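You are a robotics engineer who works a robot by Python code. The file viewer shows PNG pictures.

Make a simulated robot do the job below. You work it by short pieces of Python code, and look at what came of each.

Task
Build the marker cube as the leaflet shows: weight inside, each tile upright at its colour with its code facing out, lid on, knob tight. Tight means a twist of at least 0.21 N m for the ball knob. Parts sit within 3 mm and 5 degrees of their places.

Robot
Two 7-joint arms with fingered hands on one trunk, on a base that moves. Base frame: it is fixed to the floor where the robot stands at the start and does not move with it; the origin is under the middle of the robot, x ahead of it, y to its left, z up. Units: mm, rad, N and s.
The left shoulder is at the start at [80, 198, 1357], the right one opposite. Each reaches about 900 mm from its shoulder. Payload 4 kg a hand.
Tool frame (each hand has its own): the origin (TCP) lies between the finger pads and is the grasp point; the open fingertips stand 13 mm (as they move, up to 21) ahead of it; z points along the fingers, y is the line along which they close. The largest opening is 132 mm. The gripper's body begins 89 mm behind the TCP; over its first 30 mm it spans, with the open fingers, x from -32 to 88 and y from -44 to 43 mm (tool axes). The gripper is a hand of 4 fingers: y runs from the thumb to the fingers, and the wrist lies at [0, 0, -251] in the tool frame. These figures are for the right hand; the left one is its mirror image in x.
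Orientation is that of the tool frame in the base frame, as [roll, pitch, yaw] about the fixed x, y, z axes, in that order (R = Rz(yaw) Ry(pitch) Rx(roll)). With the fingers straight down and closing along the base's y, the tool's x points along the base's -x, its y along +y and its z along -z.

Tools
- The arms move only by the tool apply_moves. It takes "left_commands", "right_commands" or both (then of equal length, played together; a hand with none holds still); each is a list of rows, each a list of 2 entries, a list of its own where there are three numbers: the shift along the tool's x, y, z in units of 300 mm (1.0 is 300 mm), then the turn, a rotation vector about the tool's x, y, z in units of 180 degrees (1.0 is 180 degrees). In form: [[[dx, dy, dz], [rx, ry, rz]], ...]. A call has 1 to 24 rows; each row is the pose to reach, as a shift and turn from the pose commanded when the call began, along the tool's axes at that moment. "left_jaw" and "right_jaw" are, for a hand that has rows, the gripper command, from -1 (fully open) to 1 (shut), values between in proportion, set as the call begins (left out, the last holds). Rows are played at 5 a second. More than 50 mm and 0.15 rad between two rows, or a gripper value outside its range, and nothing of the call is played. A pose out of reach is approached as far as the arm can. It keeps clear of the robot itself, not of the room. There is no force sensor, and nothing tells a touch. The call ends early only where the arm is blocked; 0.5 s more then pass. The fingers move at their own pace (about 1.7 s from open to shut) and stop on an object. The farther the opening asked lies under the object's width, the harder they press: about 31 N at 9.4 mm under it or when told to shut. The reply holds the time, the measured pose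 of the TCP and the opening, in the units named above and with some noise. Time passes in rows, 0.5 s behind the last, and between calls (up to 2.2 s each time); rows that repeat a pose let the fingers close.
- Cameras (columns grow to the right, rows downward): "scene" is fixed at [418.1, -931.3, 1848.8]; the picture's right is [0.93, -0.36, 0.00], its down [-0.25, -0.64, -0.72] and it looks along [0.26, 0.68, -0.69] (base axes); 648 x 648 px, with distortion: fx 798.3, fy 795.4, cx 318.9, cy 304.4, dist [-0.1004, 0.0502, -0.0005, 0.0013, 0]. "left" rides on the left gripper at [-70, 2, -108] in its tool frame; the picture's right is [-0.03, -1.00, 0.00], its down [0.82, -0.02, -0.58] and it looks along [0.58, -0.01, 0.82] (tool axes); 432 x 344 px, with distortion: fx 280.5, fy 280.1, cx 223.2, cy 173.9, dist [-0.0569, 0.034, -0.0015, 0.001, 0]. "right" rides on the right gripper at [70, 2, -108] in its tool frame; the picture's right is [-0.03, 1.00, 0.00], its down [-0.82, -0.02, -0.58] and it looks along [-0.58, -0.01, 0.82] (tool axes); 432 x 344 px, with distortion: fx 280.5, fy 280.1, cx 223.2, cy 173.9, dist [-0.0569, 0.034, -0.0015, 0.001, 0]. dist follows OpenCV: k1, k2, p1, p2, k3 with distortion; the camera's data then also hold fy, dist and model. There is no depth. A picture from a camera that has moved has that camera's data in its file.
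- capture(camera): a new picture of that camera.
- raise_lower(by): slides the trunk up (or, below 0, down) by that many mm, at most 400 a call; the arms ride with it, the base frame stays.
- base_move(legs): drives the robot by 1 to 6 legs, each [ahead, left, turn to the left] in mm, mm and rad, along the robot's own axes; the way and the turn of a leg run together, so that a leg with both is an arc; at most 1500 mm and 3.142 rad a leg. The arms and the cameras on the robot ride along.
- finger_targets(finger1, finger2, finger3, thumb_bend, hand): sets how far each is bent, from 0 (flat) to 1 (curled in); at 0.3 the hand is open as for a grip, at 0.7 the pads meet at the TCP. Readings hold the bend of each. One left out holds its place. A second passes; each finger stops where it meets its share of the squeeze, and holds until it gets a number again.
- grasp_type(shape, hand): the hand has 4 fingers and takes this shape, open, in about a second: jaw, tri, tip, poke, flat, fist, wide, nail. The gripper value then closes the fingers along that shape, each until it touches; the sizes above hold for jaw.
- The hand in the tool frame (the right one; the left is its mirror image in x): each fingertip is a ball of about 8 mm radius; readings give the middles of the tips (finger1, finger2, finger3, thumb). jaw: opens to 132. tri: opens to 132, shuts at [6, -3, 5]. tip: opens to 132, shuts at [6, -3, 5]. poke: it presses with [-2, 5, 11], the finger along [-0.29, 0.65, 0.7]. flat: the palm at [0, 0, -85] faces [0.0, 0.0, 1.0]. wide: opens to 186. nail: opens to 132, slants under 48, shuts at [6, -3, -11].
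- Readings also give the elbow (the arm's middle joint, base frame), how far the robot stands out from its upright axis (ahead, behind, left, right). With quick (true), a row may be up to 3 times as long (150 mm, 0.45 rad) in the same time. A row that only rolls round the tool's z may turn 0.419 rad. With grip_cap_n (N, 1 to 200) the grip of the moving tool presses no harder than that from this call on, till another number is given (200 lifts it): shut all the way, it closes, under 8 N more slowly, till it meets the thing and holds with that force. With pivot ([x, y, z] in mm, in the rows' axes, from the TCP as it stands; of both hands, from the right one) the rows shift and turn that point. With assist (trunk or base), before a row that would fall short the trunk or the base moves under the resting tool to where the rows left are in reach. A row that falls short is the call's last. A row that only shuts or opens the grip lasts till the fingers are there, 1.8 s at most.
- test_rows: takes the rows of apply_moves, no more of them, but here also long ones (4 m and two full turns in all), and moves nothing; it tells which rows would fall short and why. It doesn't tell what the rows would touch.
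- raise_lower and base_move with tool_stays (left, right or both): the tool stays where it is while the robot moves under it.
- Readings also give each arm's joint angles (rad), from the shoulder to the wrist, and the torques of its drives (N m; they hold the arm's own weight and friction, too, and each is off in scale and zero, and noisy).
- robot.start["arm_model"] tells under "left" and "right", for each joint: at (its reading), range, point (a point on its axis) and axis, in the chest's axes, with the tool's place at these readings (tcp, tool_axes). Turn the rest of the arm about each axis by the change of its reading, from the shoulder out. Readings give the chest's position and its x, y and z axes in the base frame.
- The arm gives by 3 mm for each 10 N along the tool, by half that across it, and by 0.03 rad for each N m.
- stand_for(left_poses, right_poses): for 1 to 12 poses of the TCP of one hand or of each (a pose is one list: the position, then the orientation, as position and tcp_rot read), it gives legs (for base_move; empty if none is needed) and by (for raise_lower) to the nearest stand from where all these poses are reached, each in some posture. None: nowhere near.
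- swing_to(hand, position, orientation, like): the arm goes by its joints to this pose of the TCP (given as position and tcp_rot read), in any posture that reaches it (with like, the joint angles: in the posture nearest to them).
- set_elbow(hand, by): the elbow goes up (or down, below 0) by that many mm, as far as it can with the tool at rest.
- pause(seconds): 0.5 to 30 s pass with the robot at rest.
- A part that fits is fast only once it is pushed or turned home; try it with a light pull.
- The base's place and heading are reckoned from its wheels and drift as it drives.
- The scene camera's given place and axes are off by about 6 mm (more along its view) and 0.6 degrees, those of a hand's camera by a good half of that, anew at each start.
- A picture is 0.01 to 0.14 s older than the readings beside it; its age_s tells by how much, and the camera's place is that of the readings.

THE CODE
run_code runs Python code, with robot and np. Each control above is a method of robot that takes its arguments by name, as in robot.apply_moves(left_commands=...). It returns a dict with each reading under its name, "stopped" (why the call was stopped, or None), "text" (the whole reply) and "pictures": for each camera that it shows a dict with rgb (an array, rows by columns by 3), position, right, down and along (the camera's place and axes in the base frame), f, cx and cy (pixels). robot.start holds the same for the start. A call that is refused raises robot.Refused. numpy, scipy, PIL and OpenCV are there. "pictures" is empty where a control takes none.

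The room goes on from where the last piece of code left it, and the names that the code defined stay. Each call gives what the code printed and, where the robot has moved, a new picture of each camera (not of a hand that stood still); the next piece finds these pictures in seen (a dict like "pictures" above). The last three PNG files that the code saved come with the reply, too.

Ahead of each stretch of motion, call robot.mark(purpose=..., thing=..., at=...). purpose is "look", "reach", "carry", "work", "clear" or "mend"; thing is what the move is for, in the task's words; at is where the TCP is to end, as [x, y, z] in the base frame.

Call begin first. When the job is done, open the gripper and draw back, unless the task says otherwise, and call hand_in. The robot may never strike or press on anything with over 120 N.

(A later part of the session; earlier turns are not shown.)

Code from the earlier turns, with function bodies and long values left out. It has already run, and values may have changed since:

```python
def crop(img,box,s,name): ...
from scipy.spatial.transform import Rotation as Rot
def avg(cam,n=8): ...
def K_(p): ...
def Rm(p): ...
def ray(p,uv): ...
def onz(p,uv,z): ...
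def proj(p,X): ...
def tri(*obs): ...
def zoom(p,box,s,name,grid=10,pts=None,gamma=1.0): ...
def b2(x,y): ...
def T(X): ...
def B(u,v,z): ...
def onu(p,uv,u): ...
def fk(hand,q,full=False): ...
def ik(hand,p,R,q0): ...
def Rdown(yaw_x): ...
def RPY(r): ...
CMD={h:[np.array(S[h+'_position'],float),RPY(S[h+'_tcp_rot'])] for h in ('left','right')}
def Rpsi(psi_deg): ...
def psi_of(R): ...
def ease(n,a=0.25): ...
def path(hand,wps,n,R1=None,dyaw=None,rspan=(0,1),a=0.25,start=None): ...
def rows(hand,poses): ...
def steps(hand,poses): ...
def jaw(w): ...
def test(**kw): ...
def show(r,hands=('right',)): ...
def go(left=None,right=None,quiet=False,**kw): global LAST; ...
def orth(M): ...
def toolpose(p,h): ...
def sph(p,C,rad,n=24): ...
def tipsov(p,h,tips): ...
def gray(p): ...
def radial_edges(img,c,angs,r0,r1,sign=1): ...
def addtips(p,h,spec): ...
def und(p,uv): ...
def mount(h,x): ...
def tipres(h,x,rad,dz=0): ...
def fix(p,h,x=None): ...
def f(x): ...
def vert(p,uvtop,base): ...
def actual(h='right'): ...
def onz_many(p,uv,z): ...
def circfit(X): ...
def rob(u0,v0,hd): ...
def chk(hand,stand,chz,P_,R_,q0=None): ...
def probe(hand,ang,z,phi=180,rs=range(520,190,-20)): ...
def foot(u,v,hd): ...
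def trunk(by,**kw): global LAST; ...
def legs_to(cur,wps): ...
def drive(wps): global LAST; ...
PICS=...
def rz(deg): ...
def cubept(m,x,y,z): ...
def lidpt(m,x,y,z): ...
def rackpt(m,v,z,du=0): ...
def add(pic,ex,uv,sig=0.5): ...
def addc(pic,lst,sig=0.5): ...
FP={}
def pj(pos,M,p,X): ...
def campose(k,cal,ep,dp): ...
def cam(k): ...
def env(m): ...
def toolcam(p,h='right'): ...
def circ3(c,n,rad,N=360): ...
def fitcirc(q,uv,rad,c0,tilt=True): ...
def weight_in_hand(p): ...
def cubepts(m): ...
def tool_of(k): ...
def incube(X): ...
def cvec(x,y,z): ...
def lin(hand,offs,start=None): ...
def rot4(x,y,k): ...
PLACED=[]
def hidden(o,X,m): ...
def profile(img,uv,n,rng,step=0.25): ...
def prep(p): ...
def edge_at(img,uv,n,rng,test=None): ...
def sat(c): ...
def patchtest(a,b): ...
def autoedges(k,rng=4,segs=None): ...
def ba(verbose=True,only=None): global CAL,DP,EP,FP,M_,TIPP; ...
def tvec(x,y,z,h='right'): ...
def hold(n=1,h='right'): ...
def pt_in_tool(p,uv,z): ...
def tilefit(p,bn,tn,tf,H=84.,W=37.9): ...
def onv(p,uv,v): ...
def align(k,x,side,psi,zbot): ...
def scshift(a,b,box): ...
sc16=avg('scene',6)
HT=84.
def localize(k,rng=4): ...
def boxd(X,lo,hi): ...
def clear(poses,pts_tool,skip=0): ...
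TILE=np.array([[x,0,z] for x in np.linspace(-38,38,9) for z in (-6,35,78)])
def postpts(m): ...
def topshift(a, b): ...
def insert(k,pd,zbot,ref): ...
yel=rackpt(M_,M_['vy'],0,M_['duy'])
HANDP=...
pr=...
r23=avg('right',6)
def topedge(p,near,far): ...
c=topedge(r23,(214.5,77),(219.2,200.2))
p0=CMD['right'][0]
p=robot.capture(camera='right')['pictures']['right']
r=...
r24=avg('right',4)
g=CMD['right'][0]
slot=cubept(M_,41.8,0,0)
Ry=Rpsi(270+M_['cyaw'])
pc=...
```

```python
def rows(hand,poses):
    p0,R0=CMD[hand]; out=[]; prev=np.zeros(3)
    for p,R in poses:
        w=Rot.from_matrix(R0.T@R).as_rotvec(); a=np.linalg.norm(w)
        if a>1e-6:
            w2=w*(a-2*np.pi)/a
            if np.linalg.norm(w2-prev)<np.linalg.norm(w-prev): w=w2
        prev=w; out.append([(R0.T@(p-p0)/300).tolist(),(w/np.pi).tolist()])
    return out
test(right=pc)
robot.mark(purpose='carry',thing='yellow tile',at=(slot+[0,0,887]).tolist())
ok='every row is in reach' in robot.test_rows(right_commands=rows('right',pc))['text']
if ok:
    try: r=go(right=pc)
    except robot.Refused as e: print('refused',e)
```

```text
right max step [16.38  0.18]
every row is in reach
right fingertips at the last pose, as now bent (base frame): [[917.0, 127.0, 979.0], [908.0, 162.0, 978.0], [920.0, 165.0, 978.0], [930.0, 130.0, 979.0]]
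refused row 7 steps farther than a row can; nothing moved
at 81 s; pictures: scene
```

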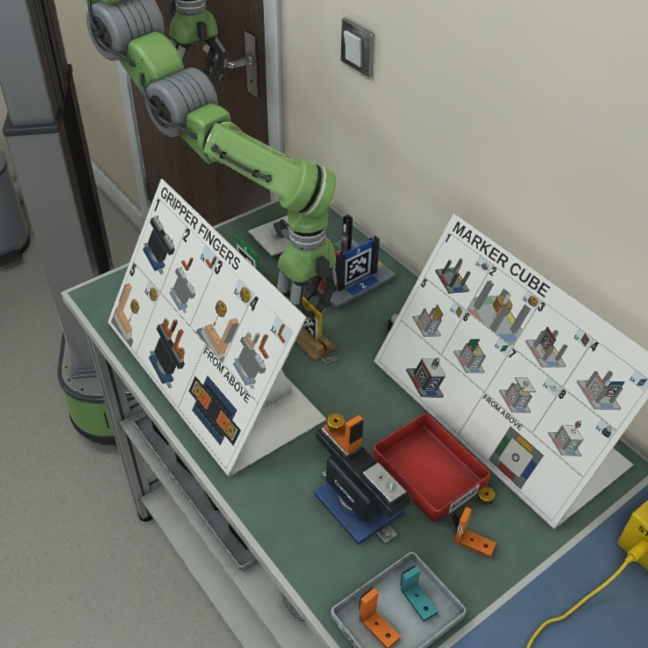

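```python
pc=path('right',[g+[0,0,27],g+B(18,2,62),B(805,-195,1000),B(890,-165,1012),slot+cvec(0,-18,998),slot+[0,0,984]],24,a=0.2)
inc=np.r_[0,0,0,0.05,[0.148]*19,0.10]; ang=np.cumsum(inc); print(np.degrees(ang[-1]))
R0=CMD['right'][1]; pc=[(p,Rot.from_rotvec([0,0,a]).as_matrix()@R0) for (p,_),a in zip(pc,ang)]
print(clear(pc,TILE),steps('right',pc))
r=go(right=pc)
r25=avg('right',8); PICS['r25']=(r25,'right',2); localize('r25',6)
zoom(r25,(80,0,400,260),4,'a.png',10,gamma=.6,pts=proj(cam('r25'),cubepts(M_)+postpts(M_)))
zoom(r25,(180,10,260,120),10,'b.png',5,gamma=.55)
zoom(r25,(196,215,236,250),14,'c.png',5,gamma=.6)
```

```text
169.71009891774986
{'cube': np.float64(11.5), 'rod': np.float64(35.2), 'lid': np.float64(116.8), 'Gleaf': np.float64(121.2), 'wall': np.float64(53.1), 'vg': np.float64(119.3)} (np.float64(16.34663646237964), 0.14800000000000024)
right T [ 924.51 -107.48  984.8 ] err [-0.67 -0.03  0.8 ] rot err deg [ 0.15  0.22 -0.09] psi -100.4 w 0.6
   q [0.443, 0.079, 1.08, 0.604, 2.363, 2.204, -1.559] tau [-0.9, 14.4, 10.65, 6.4, -0.24, -0.2, 0.07]
   tips [[17.5, 7.9, 3.7], [-18.1, 7.1, 5.0], [-18.0, -6.1, 5.1], [18.9, -5.5, 3.7]] bend [0.71, 0.7, 0.71, 0.71]
t 86.7 chest [513.0, 667.3, 1415.3] base [512.1, 667.1, -0.244] stopped None
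r25 edges 9 median err px 0.09 dp [ 0.4   1.14  0.37  0.21 -0.07  0.  ]
at 87 s; pictures: scene, right, a.png, b.png, c.png
```

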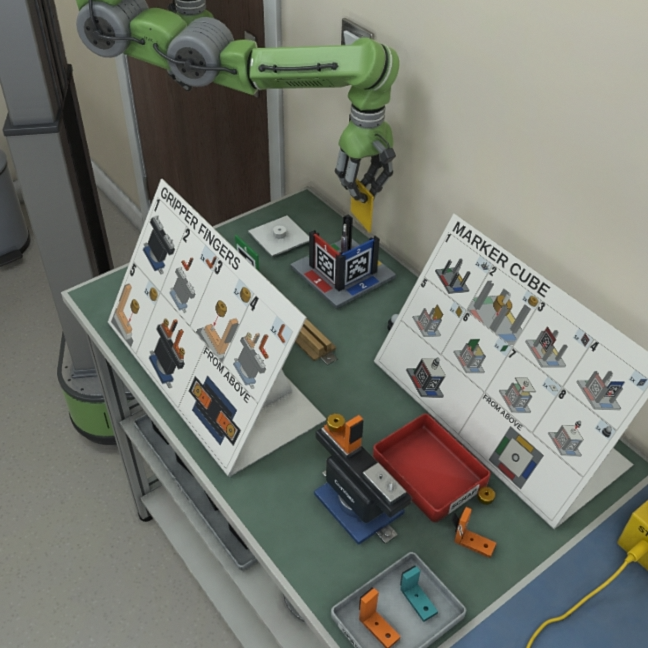

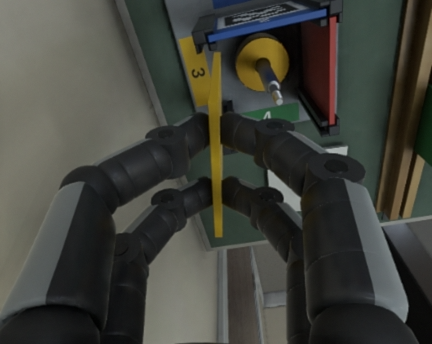

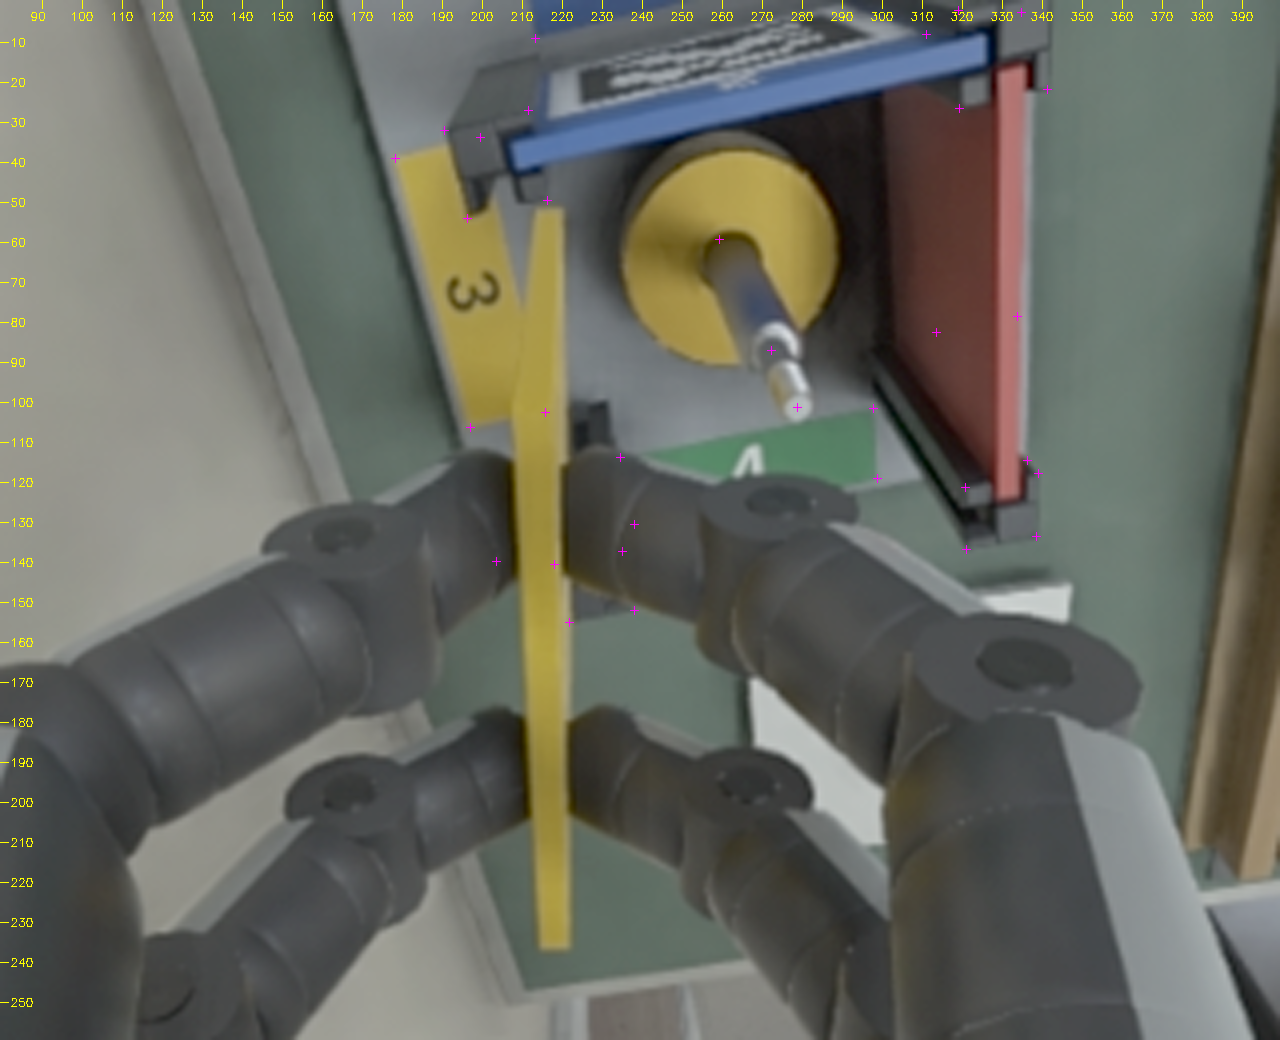

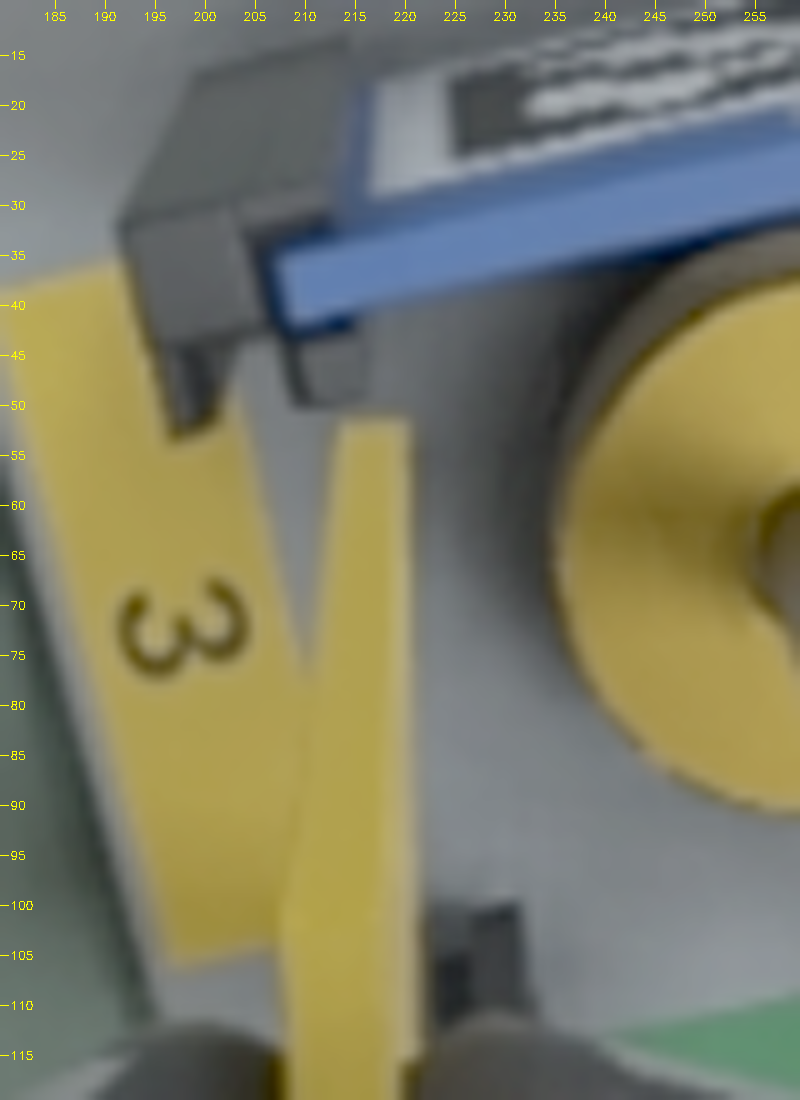

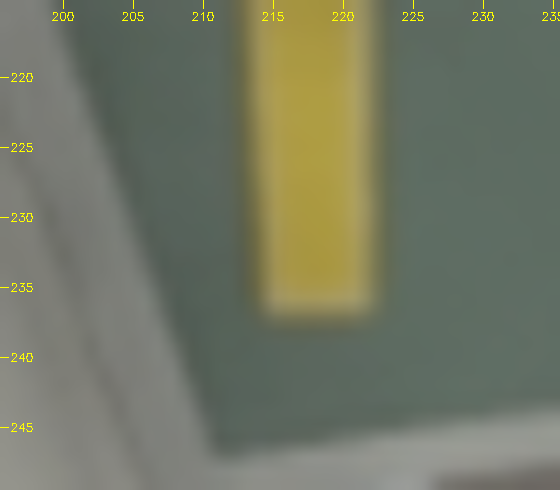

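```python
def patchtest(a,b):
    if sat(a)<sat(b): a,b=b,a
    return sat(a)>0.3 and sat(b)<0.22 and sat(a)-sat(b)>0.17 and b.mean()>45 and a.max()>45 and b[2]>=b[1]-8
addc('r25',[('p1,-pl,zp',(178.6,38.6)),('p1,pl,zp',(196.6,106.5)),('so,-so,zq',(191,31.7)),('so,-se,zq',(196.2,53.8)),('se,-se,zq',(216.6,49.5)),('0,0,zrod',(278.8,101.3)),('-so,so,zq',(338.7,133.5)),('-pl,p0,zp',(298.2,101.8))],0.6)
localize('r25')
x,pts=tilefit(r25,(216.8,51.2),(212.6,101),(218.2,237.0),HT,38.0); t,R=tool_of('r25'); print(x,[incube(t+R@a) for a in pts])
pd,Rd=align('r25',x,0,270,898.5)
ps=path('right',[pd],4,R1=Rd); print(steps('right',ps),clear(ps,pts[[0,3]]))
r=go(right=ps)
r26=avg('right',8); PICS['r26']=(r26,'right',2); localize('r26'); t,R=tool_of('r26'); print([incube(t+R@a) for a in pts]); pd,Rd=align('r26',x,0,270,898)
zoom(r26,(180,10,260,120),10,'a.png',5,gamma=.55,pts=proj(cam('r26'),postpts(M_)+[t+R@a for a in pts]))
```

```text
r25 edges 10 median err px 0.1 dp [ 0.41  1.27  0.27  0.11 -0.11  0.13]
[-0.81  0.69 -8.17 -0.17  0.37  0.43] [array([ 33.25, -35.42, 907.51]), array([ 33.9 , -35.33, 991.51]), array([ 48.34,  39.29, 991.31]), array([ 47.7 ,  39.19, 907.31])]
shift [ 0.9  -1.85 -8.9 ] turn [ 0.22 -0.39 10.96]
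(np.float64(2.9009526672492383), 0.053278232373949685) {'cube': np.float64(4.6), 'rod': np.float64(43.8), 'lid': np.float64(110.8), 'Gleaf': np.float64(318.2), 'wall': np.float64(69.3), 'vg': np.float64(201.7)}
right T [ 924.45 -110.27  976.7 ] err [-1.63 -0.97  1.6 ] rot err deg [-0.15  0.   -0.05] psi -89.4 w 0.6
   q [0.45, 0.077, 1.08, 0.569, 2.41, 2.136, -1.714] tau [-2.19, 14.71, 10.48, 6.6, -0.26, -0.18, 0.0]
   tips [[17.5, 7.9, 3.7], [-18.1, 7.1, 5.0], [-18.0, -6.1, 5.1], [18.9, -5.5, 3.7]] bend [0.71, 0.7, 0.71, 0.71]
t 88.0 chest [512.6, 665.1, 1418.9] base [512.1, 667.1, -0.244] stopped None
r26 edges 17 median err px 0.09 dp [ 0.3  -0.98 -0.07 -0.16 -0.04  0.08]
[array([ 40.33, -39.31, 898.96]), array([ 40.12, -39.02, 982.96]), array([ 40.09,  36.98, 982.7 ]), array([ 40.3 ,  36.69, 898.7 ])]
shift [ 1.67  1.05 -0.83] turn [ 0.15  0.19 -0.03]
at 88 s; pictures: scene, right, a.png
```

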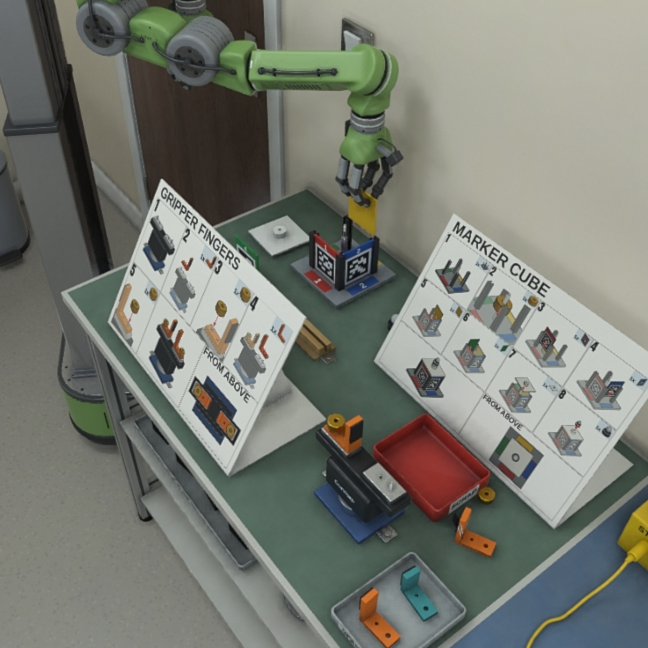

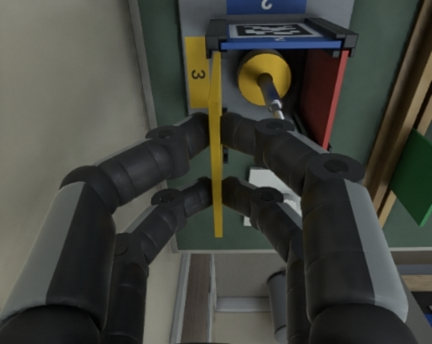

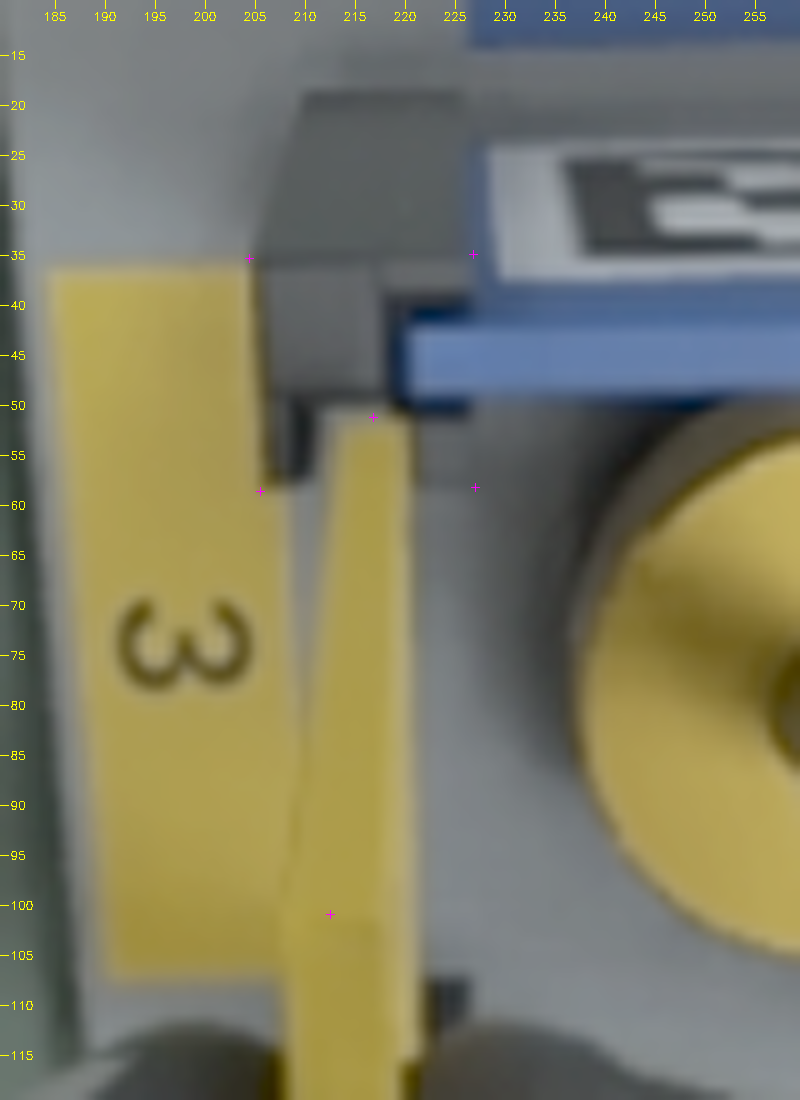

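```python
r=go(right=lin('right',[cvec(1.45,1.15,-1),cvec(1.45,1.15,-2)]))
r27=avg('right',8); PICS['r27']=(r27,'right',2); localize('r27'); t,R=tool_of('r27'); print([incube(t+R@a) for a in pts]); pd,Rd=align('r27',x,0,270,898)
zoom(r27,(180,10,260,120),10,'a.png',5,gamma=.55,pts=proj(cam('r27'),postpts(M_)+[t+R@a for a in pts]))
```

```text
right T [ 926.39 -108.53  974.4 ] err [-1.13 -0.38  1.3 ] rot err deg [-0.03  0.21 -0.05] psi -89.4 w 0.6
   q [0.447, 0.08, 1.073, 0.569, 2.414, 2.131, -1.707] tau [-1.85, 14.72, 10.66, 6.74, -0.23, -0.16, 0.04]
   tips [[17.5, 7.9, 3.7], [-18.1, 7.1, 5.0], [-18.0, -6.1, 5.1], [18.9, -5.5, 3.7]] bend [0.71, 0.7, 0.71, 0.71]
t 88.8 chest [512.7, 665.1, 1418.9] base [512.1, 667.1, -0.244] stopped None
r27 edges 15 median err px 0.12 dp [-0.35 -0.56  0.5  -0.09  0.05  0.16]
[array([ 41.55, -38.48, 896.21]), array([ 41.17, -38.15, 980.21]), array([ 41.1 ,  37.85, 979.91]), array([ 41.48,  37.52, 895.91])]
shift [0.63 0.18 1.94] turn [ 0.15  0.31 -0.05]
at 89 s; pictures: scene, a.png
```

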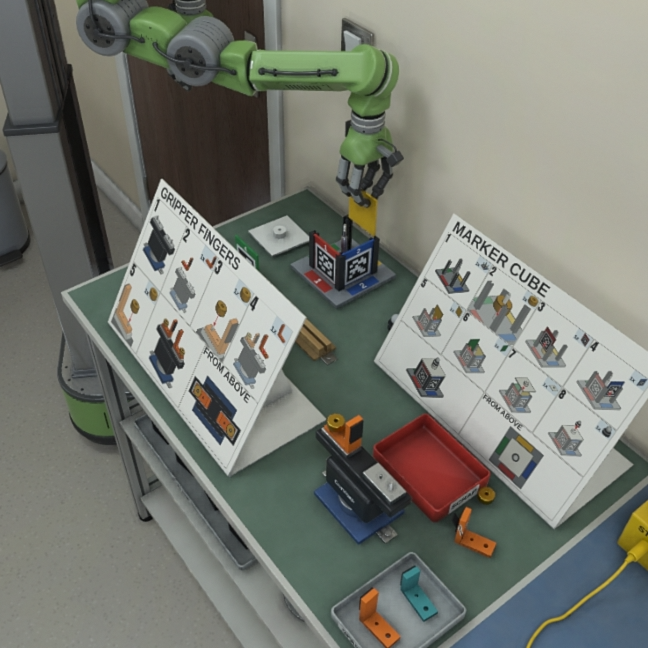

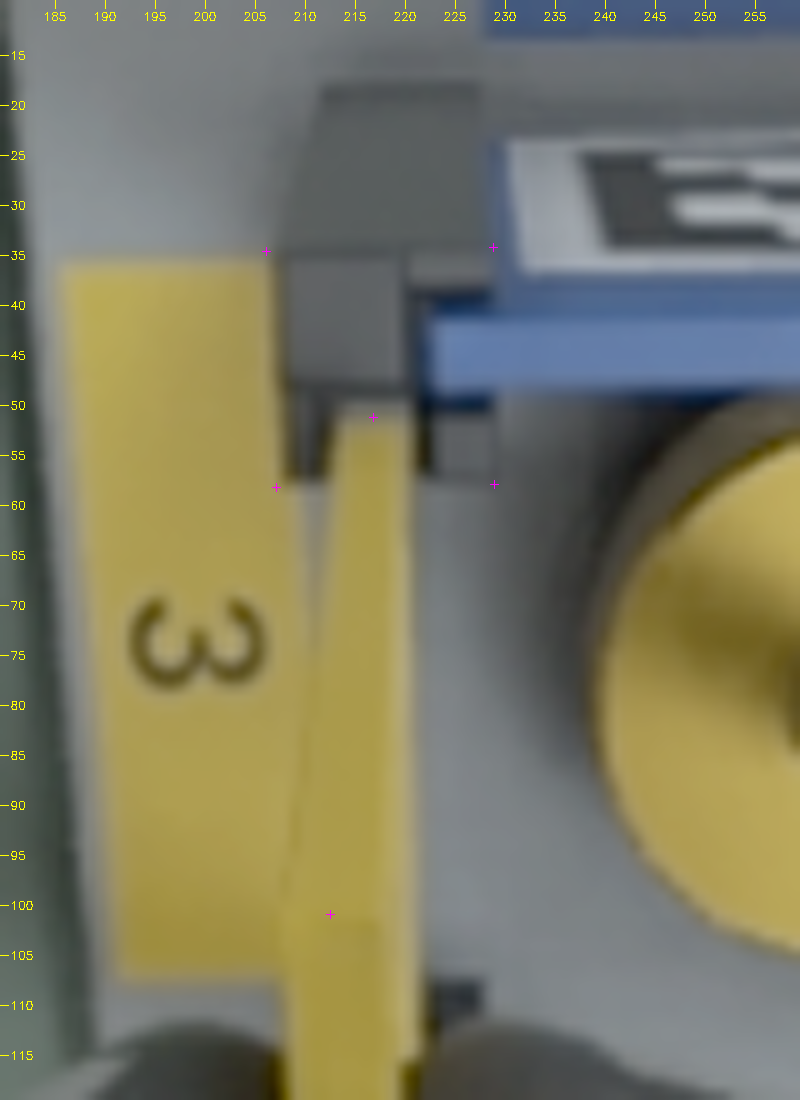

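```python
TF=(218.2,237.0)
r=insert('r27',CMD['right'][0]+cvec(0.2,0.3,0),896.1,r27)
r28=avg('right',4); PICS['r28']=(r28,'right',2); localize('r28'); t,R=tool_of('r28'); print([incube(t+R@a) for a in pts],'slip',topshift(r27,r28))
zoom(r28,(110,20,330,270),5,'a.png',10,gamma=.55,pts=proj(cam('r28'),postpts(M_)))
```

```text
z err -0.23297153799308035 slip px -0.013873717289385468 [-2.13, 14.64, 10.81, 7.05, -0.16, -0.22, 0.05]
right T [ 926.22 -108.79  888.  ] err [-1.51 -0.95  1.71] rot err deg [-0.02 -0.02 -0.05] psi -89.4 w 0.6
   q [0.445, 0.161, 0.806, 0.569, 2.559, 1.855, -1.56] tau [-2.39, 14.48, 10.4, 6.54, 0.08, -0.12, -0.02]
   tips [[17.5, 7.9, 3.7], [-18.1, 7.1, 5.0], [-18.0, -6.1, 5.1], [18.9, -5.5, 3.7]] bend [0.7, 0.7, 0.71, 0.71]
t 92.5 chest [512.3, 665.0, 1418.9] base [512.1, 667.1, -0.244] stopped None
r28 edges 29 median err px 0.16 dp [-0.93 -1.14 -0.56  0.06  0.11  0.32]
[array([ 42.47, -37.96, 810.04]), array([ 42.22, -37.64, 894.04]), array([ 42.13,  38.36, 893.75]), array([ 42.38,  38.04, 809.75])] slip 0.4476673728176479
at 92 s; pictures: scene, right, a.png
```

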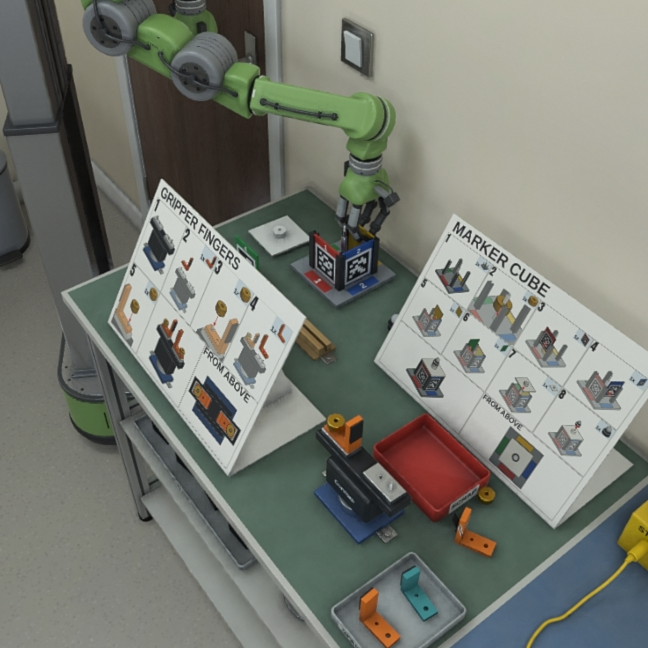

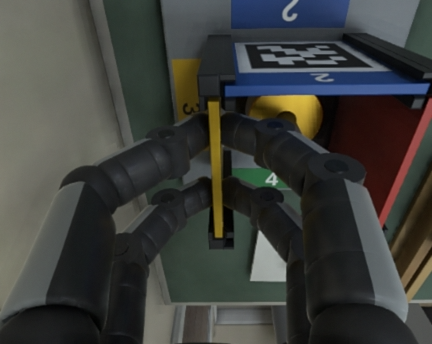

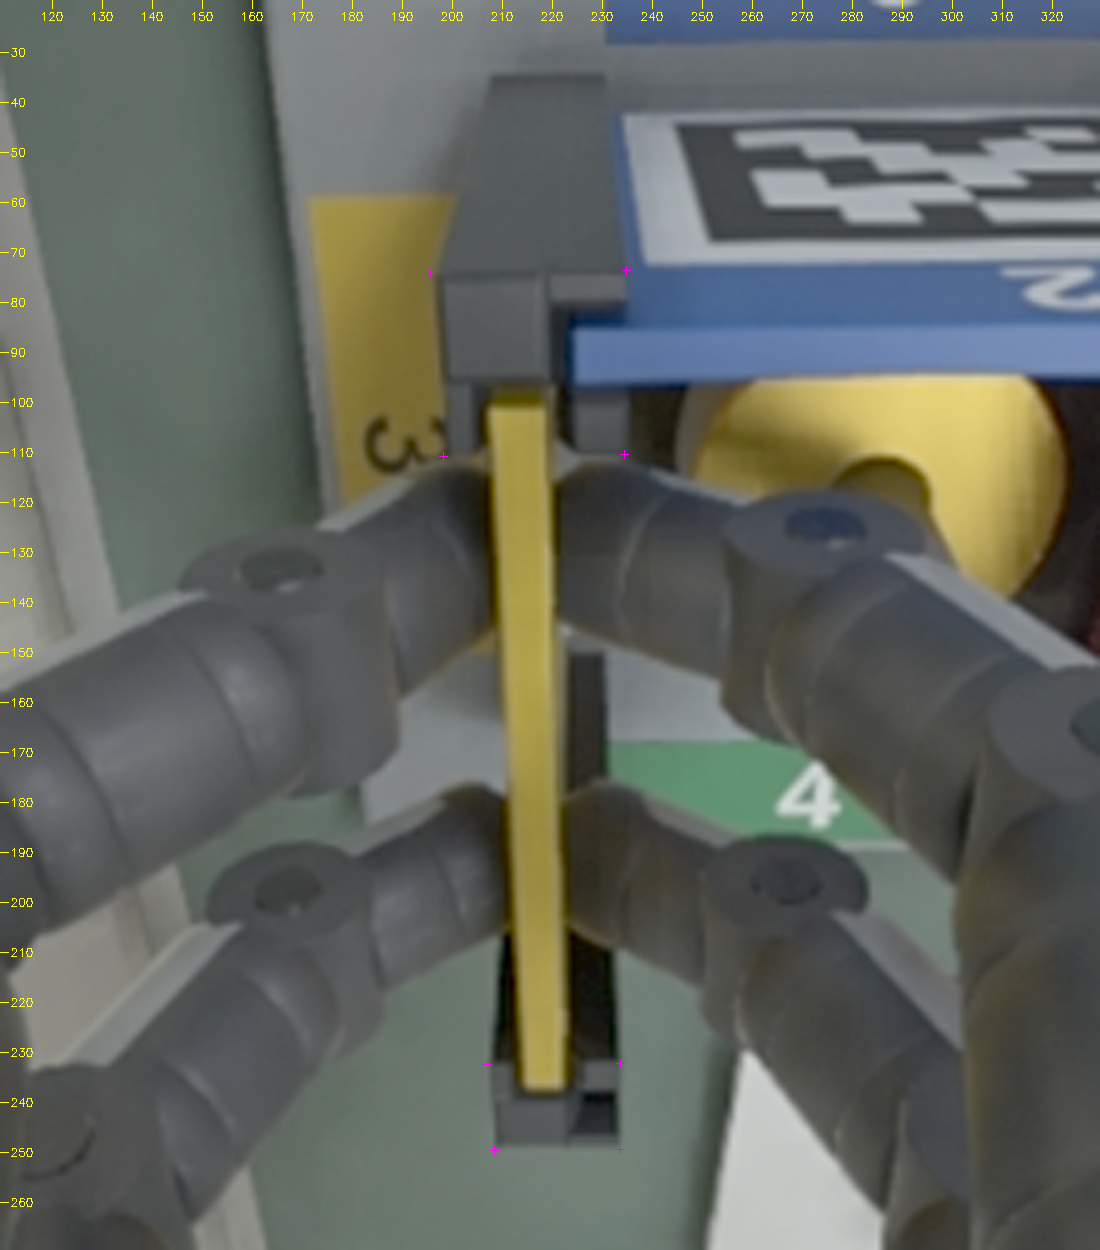

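```python
p0=CMD['right'][0]
robot.mark(purpose='clear',thing='yellow tile',at=(p0+[0,0,50]).tolist())
r=go(right=hold(),right_jaw=jaw(26),quiet=True); print(r['right_gripper_width']); PLACED.append(0)
grn=rackpt(M_,M_['vg'],0,M_['dug'])
pr=path('right',[p0+[0,0,34],p0+B(-20,12,60),grn+B(28,-10,930),grn+B(0.7,0.3,910)],15,R1=Rpsi(270),rspan=(0.2,1),a=0.3)
print(clear(pr,HANDP,3)); print([np.round(T(p[0])) for p in pr])
txt=robot.test_rows(right_commands=rows('right',pr))['text']; print(txt)
if 'every row is in reach' in txt:
    robot.mark(purpose='reach',thing='green tile',at=(grn+[0,0,882]).tolist())
    r=go(right=pr)
    r29=avg('right',6); PICS['r29']=(r29,'right',2)
    zoom(r29,(0,0,432,344),3,'a.png',20,gamma=.7,pts=proj(cam('r29'),[rackpt(M_,M_[k]+s*M_['tw'],M_['zt']) for k in ('vg',) for s in (1,-1)]+[lidpt(M_,a*48.2,b*48.2,M_['zl']) for a in (1,-1) for b in (1,-1)]))
    zoom(r29,(190,30,250,215),6,'b.png',5,gamma=.7)
```

```text
27.5
{'cube': np.float64(18.9), 'rod': np.float64(4.9), 'lid': np.float64(84.0), 'Gleaf': np.float64(64.5), 'wall': np.float64(17.7), 'vg': np.float64(11.7)}
[array([ 928., -108.,  891.]), array([ 928., -108.,  900.]), array([ 928., -108.,  917.]), array([ 921., -104.,  937.]), array([902., -93., 946.]), array([879., -81., 946.]), array([857., -71., 944.]), array([834., -60., 942.]), array([811., -50., 940.]), array([788., -40., 937.]), array([765., -30., 933.]), array([745., -22., 928.]), array([733., -18., 919.]), array([726., -15., 913.]), array([722., -14., 910.])]
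every row is in reach
right fingertips at the last pose, as now bent (base frame): [[683.0, 158.0, 905.0], [674.0, 193.0, 905.0], [714.0, 204.0, 905.0], [724.0, 169.0, 905.0]]
right T [721.48 -15.3  910.  ] err [-1.01 -1.44  0.  ] rot err deg [-0.08  0.07  0.1 ] psi -89.9 w 27.6
   q [0.806, -0.721, 1.281, 1.121, 2.44, 2.068, -2.023] tau [-1.86, 6.34, 8.74, 6.47, -0.28, -0.15, 0.03]
   tips [[17.9, 20.6, 4.8], [-18.1, 21.1, 5.5], [-18.2, -20.7, 4.5], [18.5, -20.9, 5.0]] bend [0.62, 0.62, 0.62, 0.61]
t 98.3 chest [510.2, 666.1, 1413.5] base [512.1, 667.1, -0.244] stopped None
at 98 s; pictures: scene, right, a.png, b.png
```

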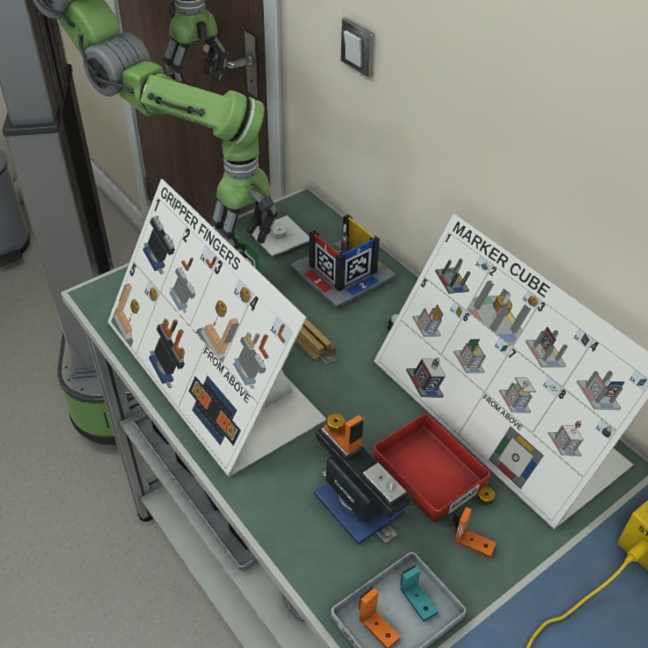

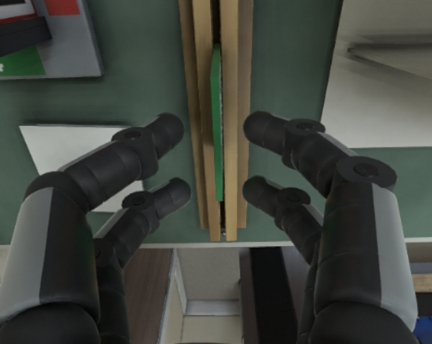

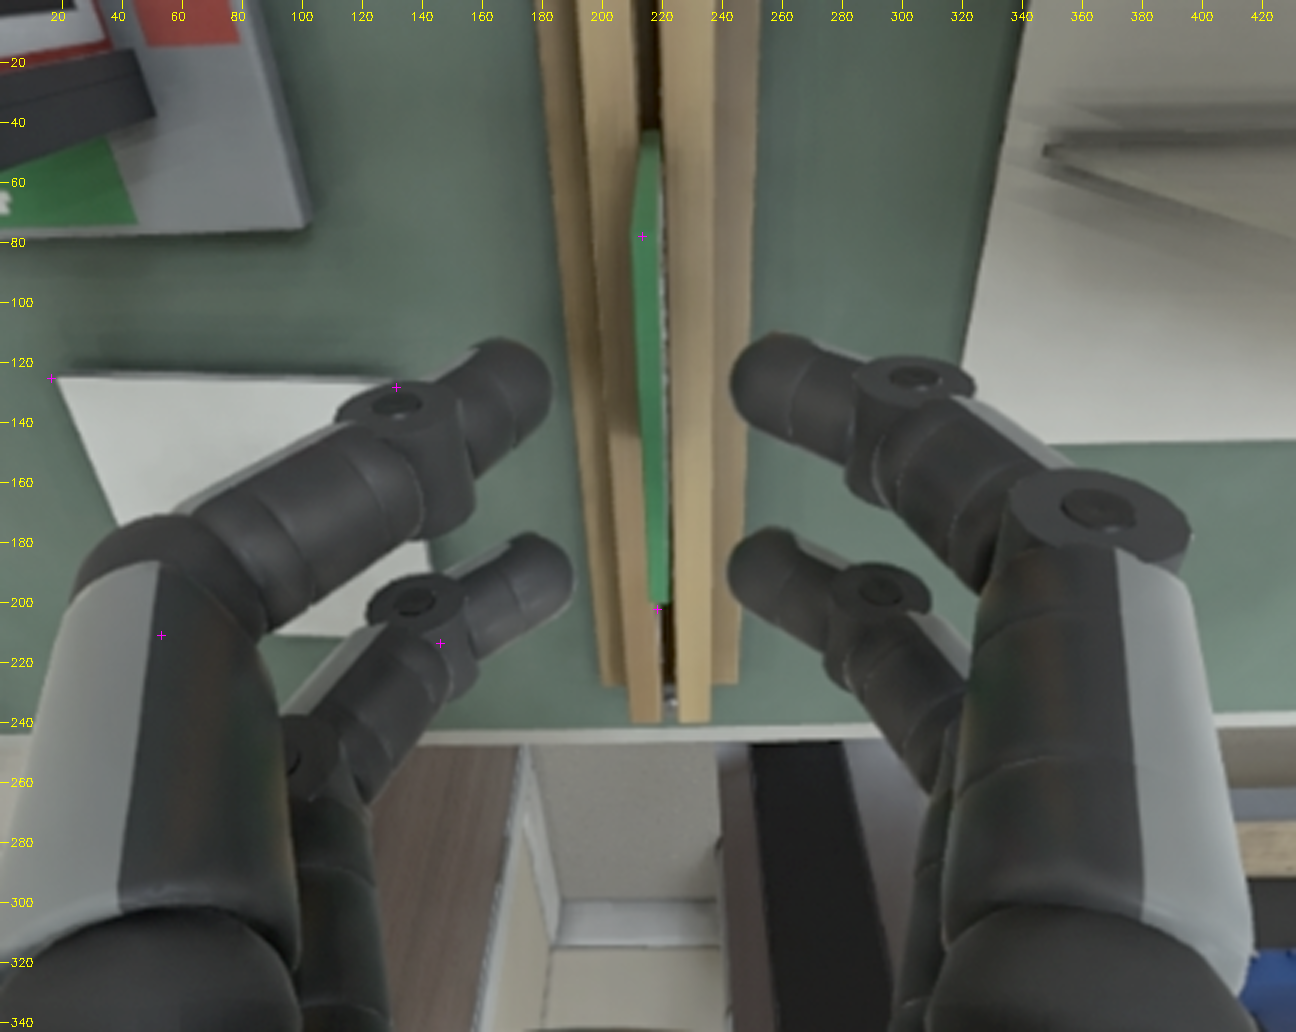

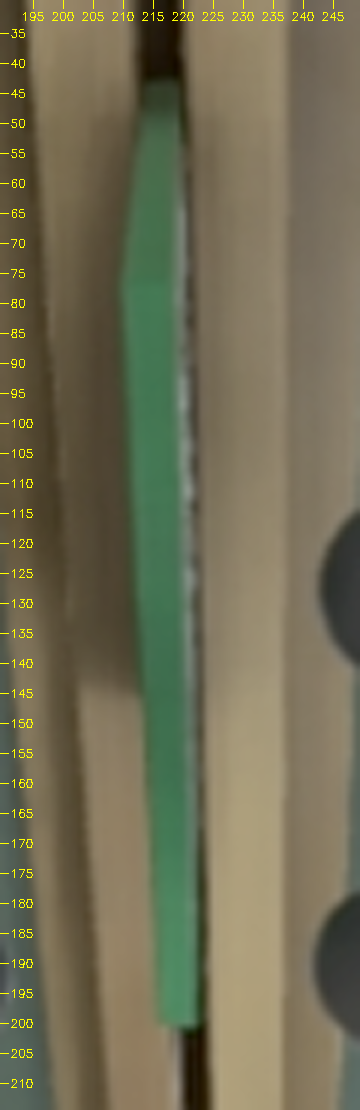

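```python
sc29=avg('scene',4); print('base shift px',scshift(sc16,sc29,(322,293,352,312)))
c=topedge(r29,(213.8,76.7),(219,200.4))
p0=CMD['right'][0]
r=go(right=path('right',[p0+tvec(c[0],c[1]-0.3,8),p0+tvec(c[0],c[1]-0.3,c[2]+7)],5),quiet=True)
p=robot.capture(camera='right')['pictures']['right']; print(r['right_position'][2]-CMD['right'][0][2],r['right_gripper_width'])
zoom(p,(150,0,290,300),3,'b.png',10,gamma=.8)
if abs(r['right_position'][2]-CMD['right'][0][2])<2.8 and not r['stopped']:
    r=go(right=hold(),right_jaw=1.0,grip_cap_n=20)
r30=avg('right',4); zoom(r30,(150,0,290,300),4,'a.png',10,gamma=.8)
INRACK=[]; g=CMD['right'][0]; slot=cubept(M_,0,41.8,0); Rg=Rpsi(180+M_['cyaw'])
pc=path('right',[g+[0,0,27],g+B(16,-3,62),B(790,-32,994),slot+cvec(-28,5,994),slot+[0,0,983]],18,R1=Rg,dyaw=-90,rspan=(0.2,0.93),a=0.3)
print(clear(pc,TILE)); test(right=pc); print([np.round(T(p[0])) for p in pc])
```

```text
base shift px (array([-0.02,  0.05], dtype=float32), 0.997)
top edge [37.56  0.69 21.69] [-38.44   0.58  21.69]
-0.806362002482274 27.6
right T [721.54 -14.7  881.3 ] err [-0.61 -1.27 -0.01] rot err deg [-0.08  0.07  0.1 ] psi -89.9 w 2.0
   q [0.81, -0.674, 1.194, 1.098, 2.492, 1.972, -1.974] tau [-1.72, 6.25, 8.86, 6.85, -0.29, -0.09, 0.0]
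   tips [[17.9, 5.9, 4.7], [-18.1, 4.9, 5.0], [-17.6, -8.0, 4.8], [19.4, -7.7, 3.7]] bend [0.71, 0.71, 0.7, 0.69]
t 101.5 chest [510.3, 665.9, 1413.5] base [512.1, 667.1, -0.244] stopped None
{'cube': np.float64(10.5), 'rod': np.float64(36.8), 'lid': np.float64(62.2), 'Gleaf': np.float64(122.2), 'wall': np.float64(78.7)}
right max step [18.28  0.13]
every row is in reach
right fingertips at the last pose, as now bent (base frame): [[849.0, 176.0, 979.0], [884.0, 185.0, 978.0], [887.0, 172.0, 979.0], [852.0, 162.0, 979.0]]
[array([722., -13., 885.]), array([722., -13., 890.]), array([722., -13., 900.]), array([723., -14., 914.]), array([729., -15., 929.]), array([739., -17., 945.]), array([749., -20., 960.]), array([760., -23., 974.]), array([772., -27., 987.]), array([788., -31., 994.]), array([805., -38., 994.]), array([821., -46., 994.]), array([838., -54., 994.]), array([854., -60., 994.]), array([867., -63., 991.]), array([875., -65., 987.]), array([880., -65., 984.]), array([883., -66., 983.])]
at 102 s; pictures: scene, right, b.png, a.png
```

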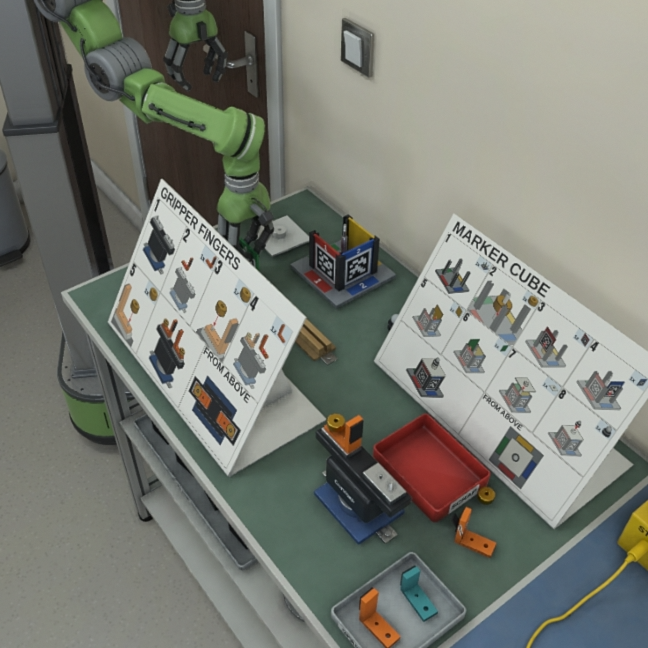

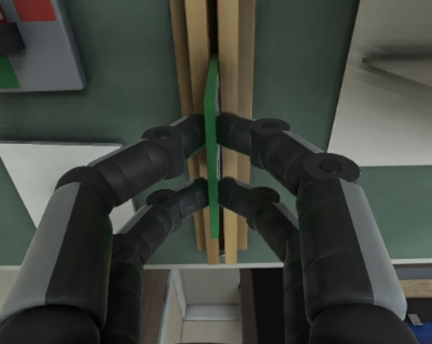

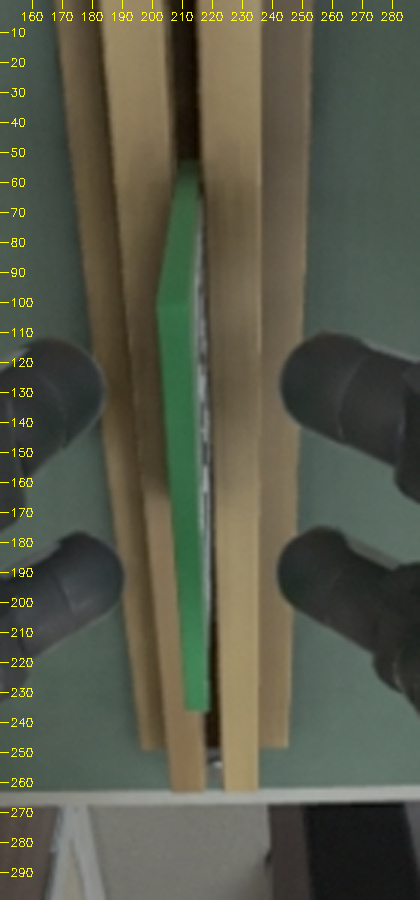

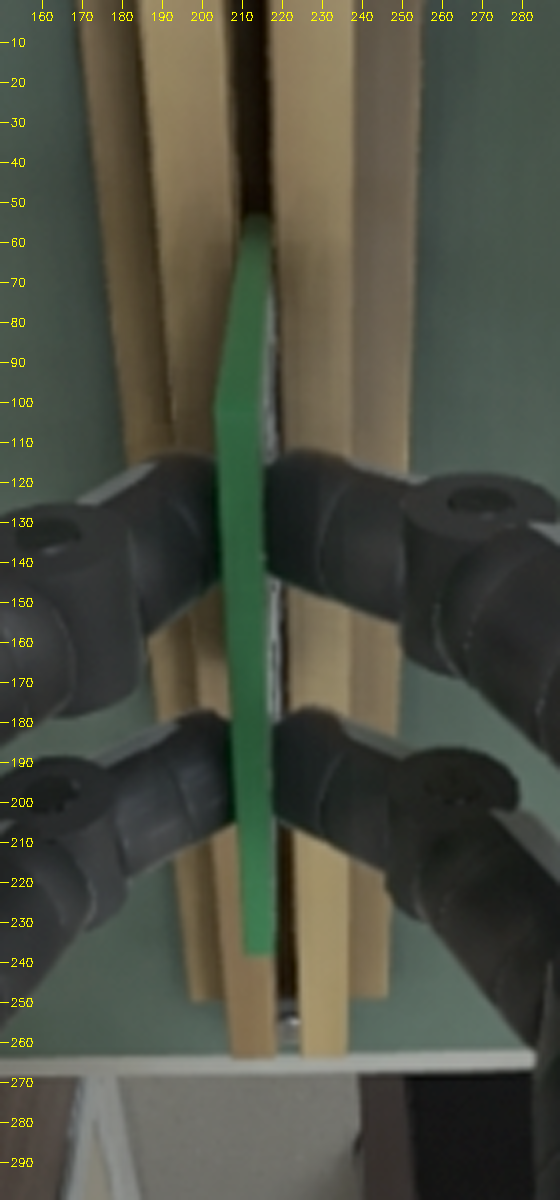

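```python
robot.mark(purpose='carry',thing='green tile',at=(slot+[0,0,887]).tolist())
r=go(right=pc)
r31=avg('right',8); PICS['r31']=(r31,'right',2); localize('r31',6)
zoom(r31,(60,0,380,260),4,'a.png',10,gamma=.6,pts=proj(cam('r31'),cubepts(M_)+postpts(M_)))
zoom(r31,(175,10,255,120),10,'b.png',5,gamma=.55)
zoom(r31,(196,215,236,250),14,'c.png',5,gamma=.6)
```

```text
right T [884.19 -65.4  983.5 ] err [0.89 0.33 0.5 ] rot err deg [0.27 0.02 0.11] psi -179.8 w 2.0
   q [0.469, -0.112, 0.97, 1.072, 2.157, 2.505, -0.405] tau [-1.17, 12.16, 9.54, 6.58, -0.28, -0.2, -0.05]
   tips [[17.9, 5.9, 4.7], [-18.1, 4.9, 5.0], [-17.6, -8.0, 4.8], [19.4, -7.7, 3.7]] bend [0.71, 0.71, 0.7, 0.69]
t 105.6 chest [512.7, 667.0, 1411.8] base [512.1, 667.1, -0.244] stopped None
r31 edges 26 median err px 0.1 dp [-0.34  0.4   0.01  0.07  0.03  0.12]
at 106 s; pictures: scene, right, a.png, b.png, c.png
```

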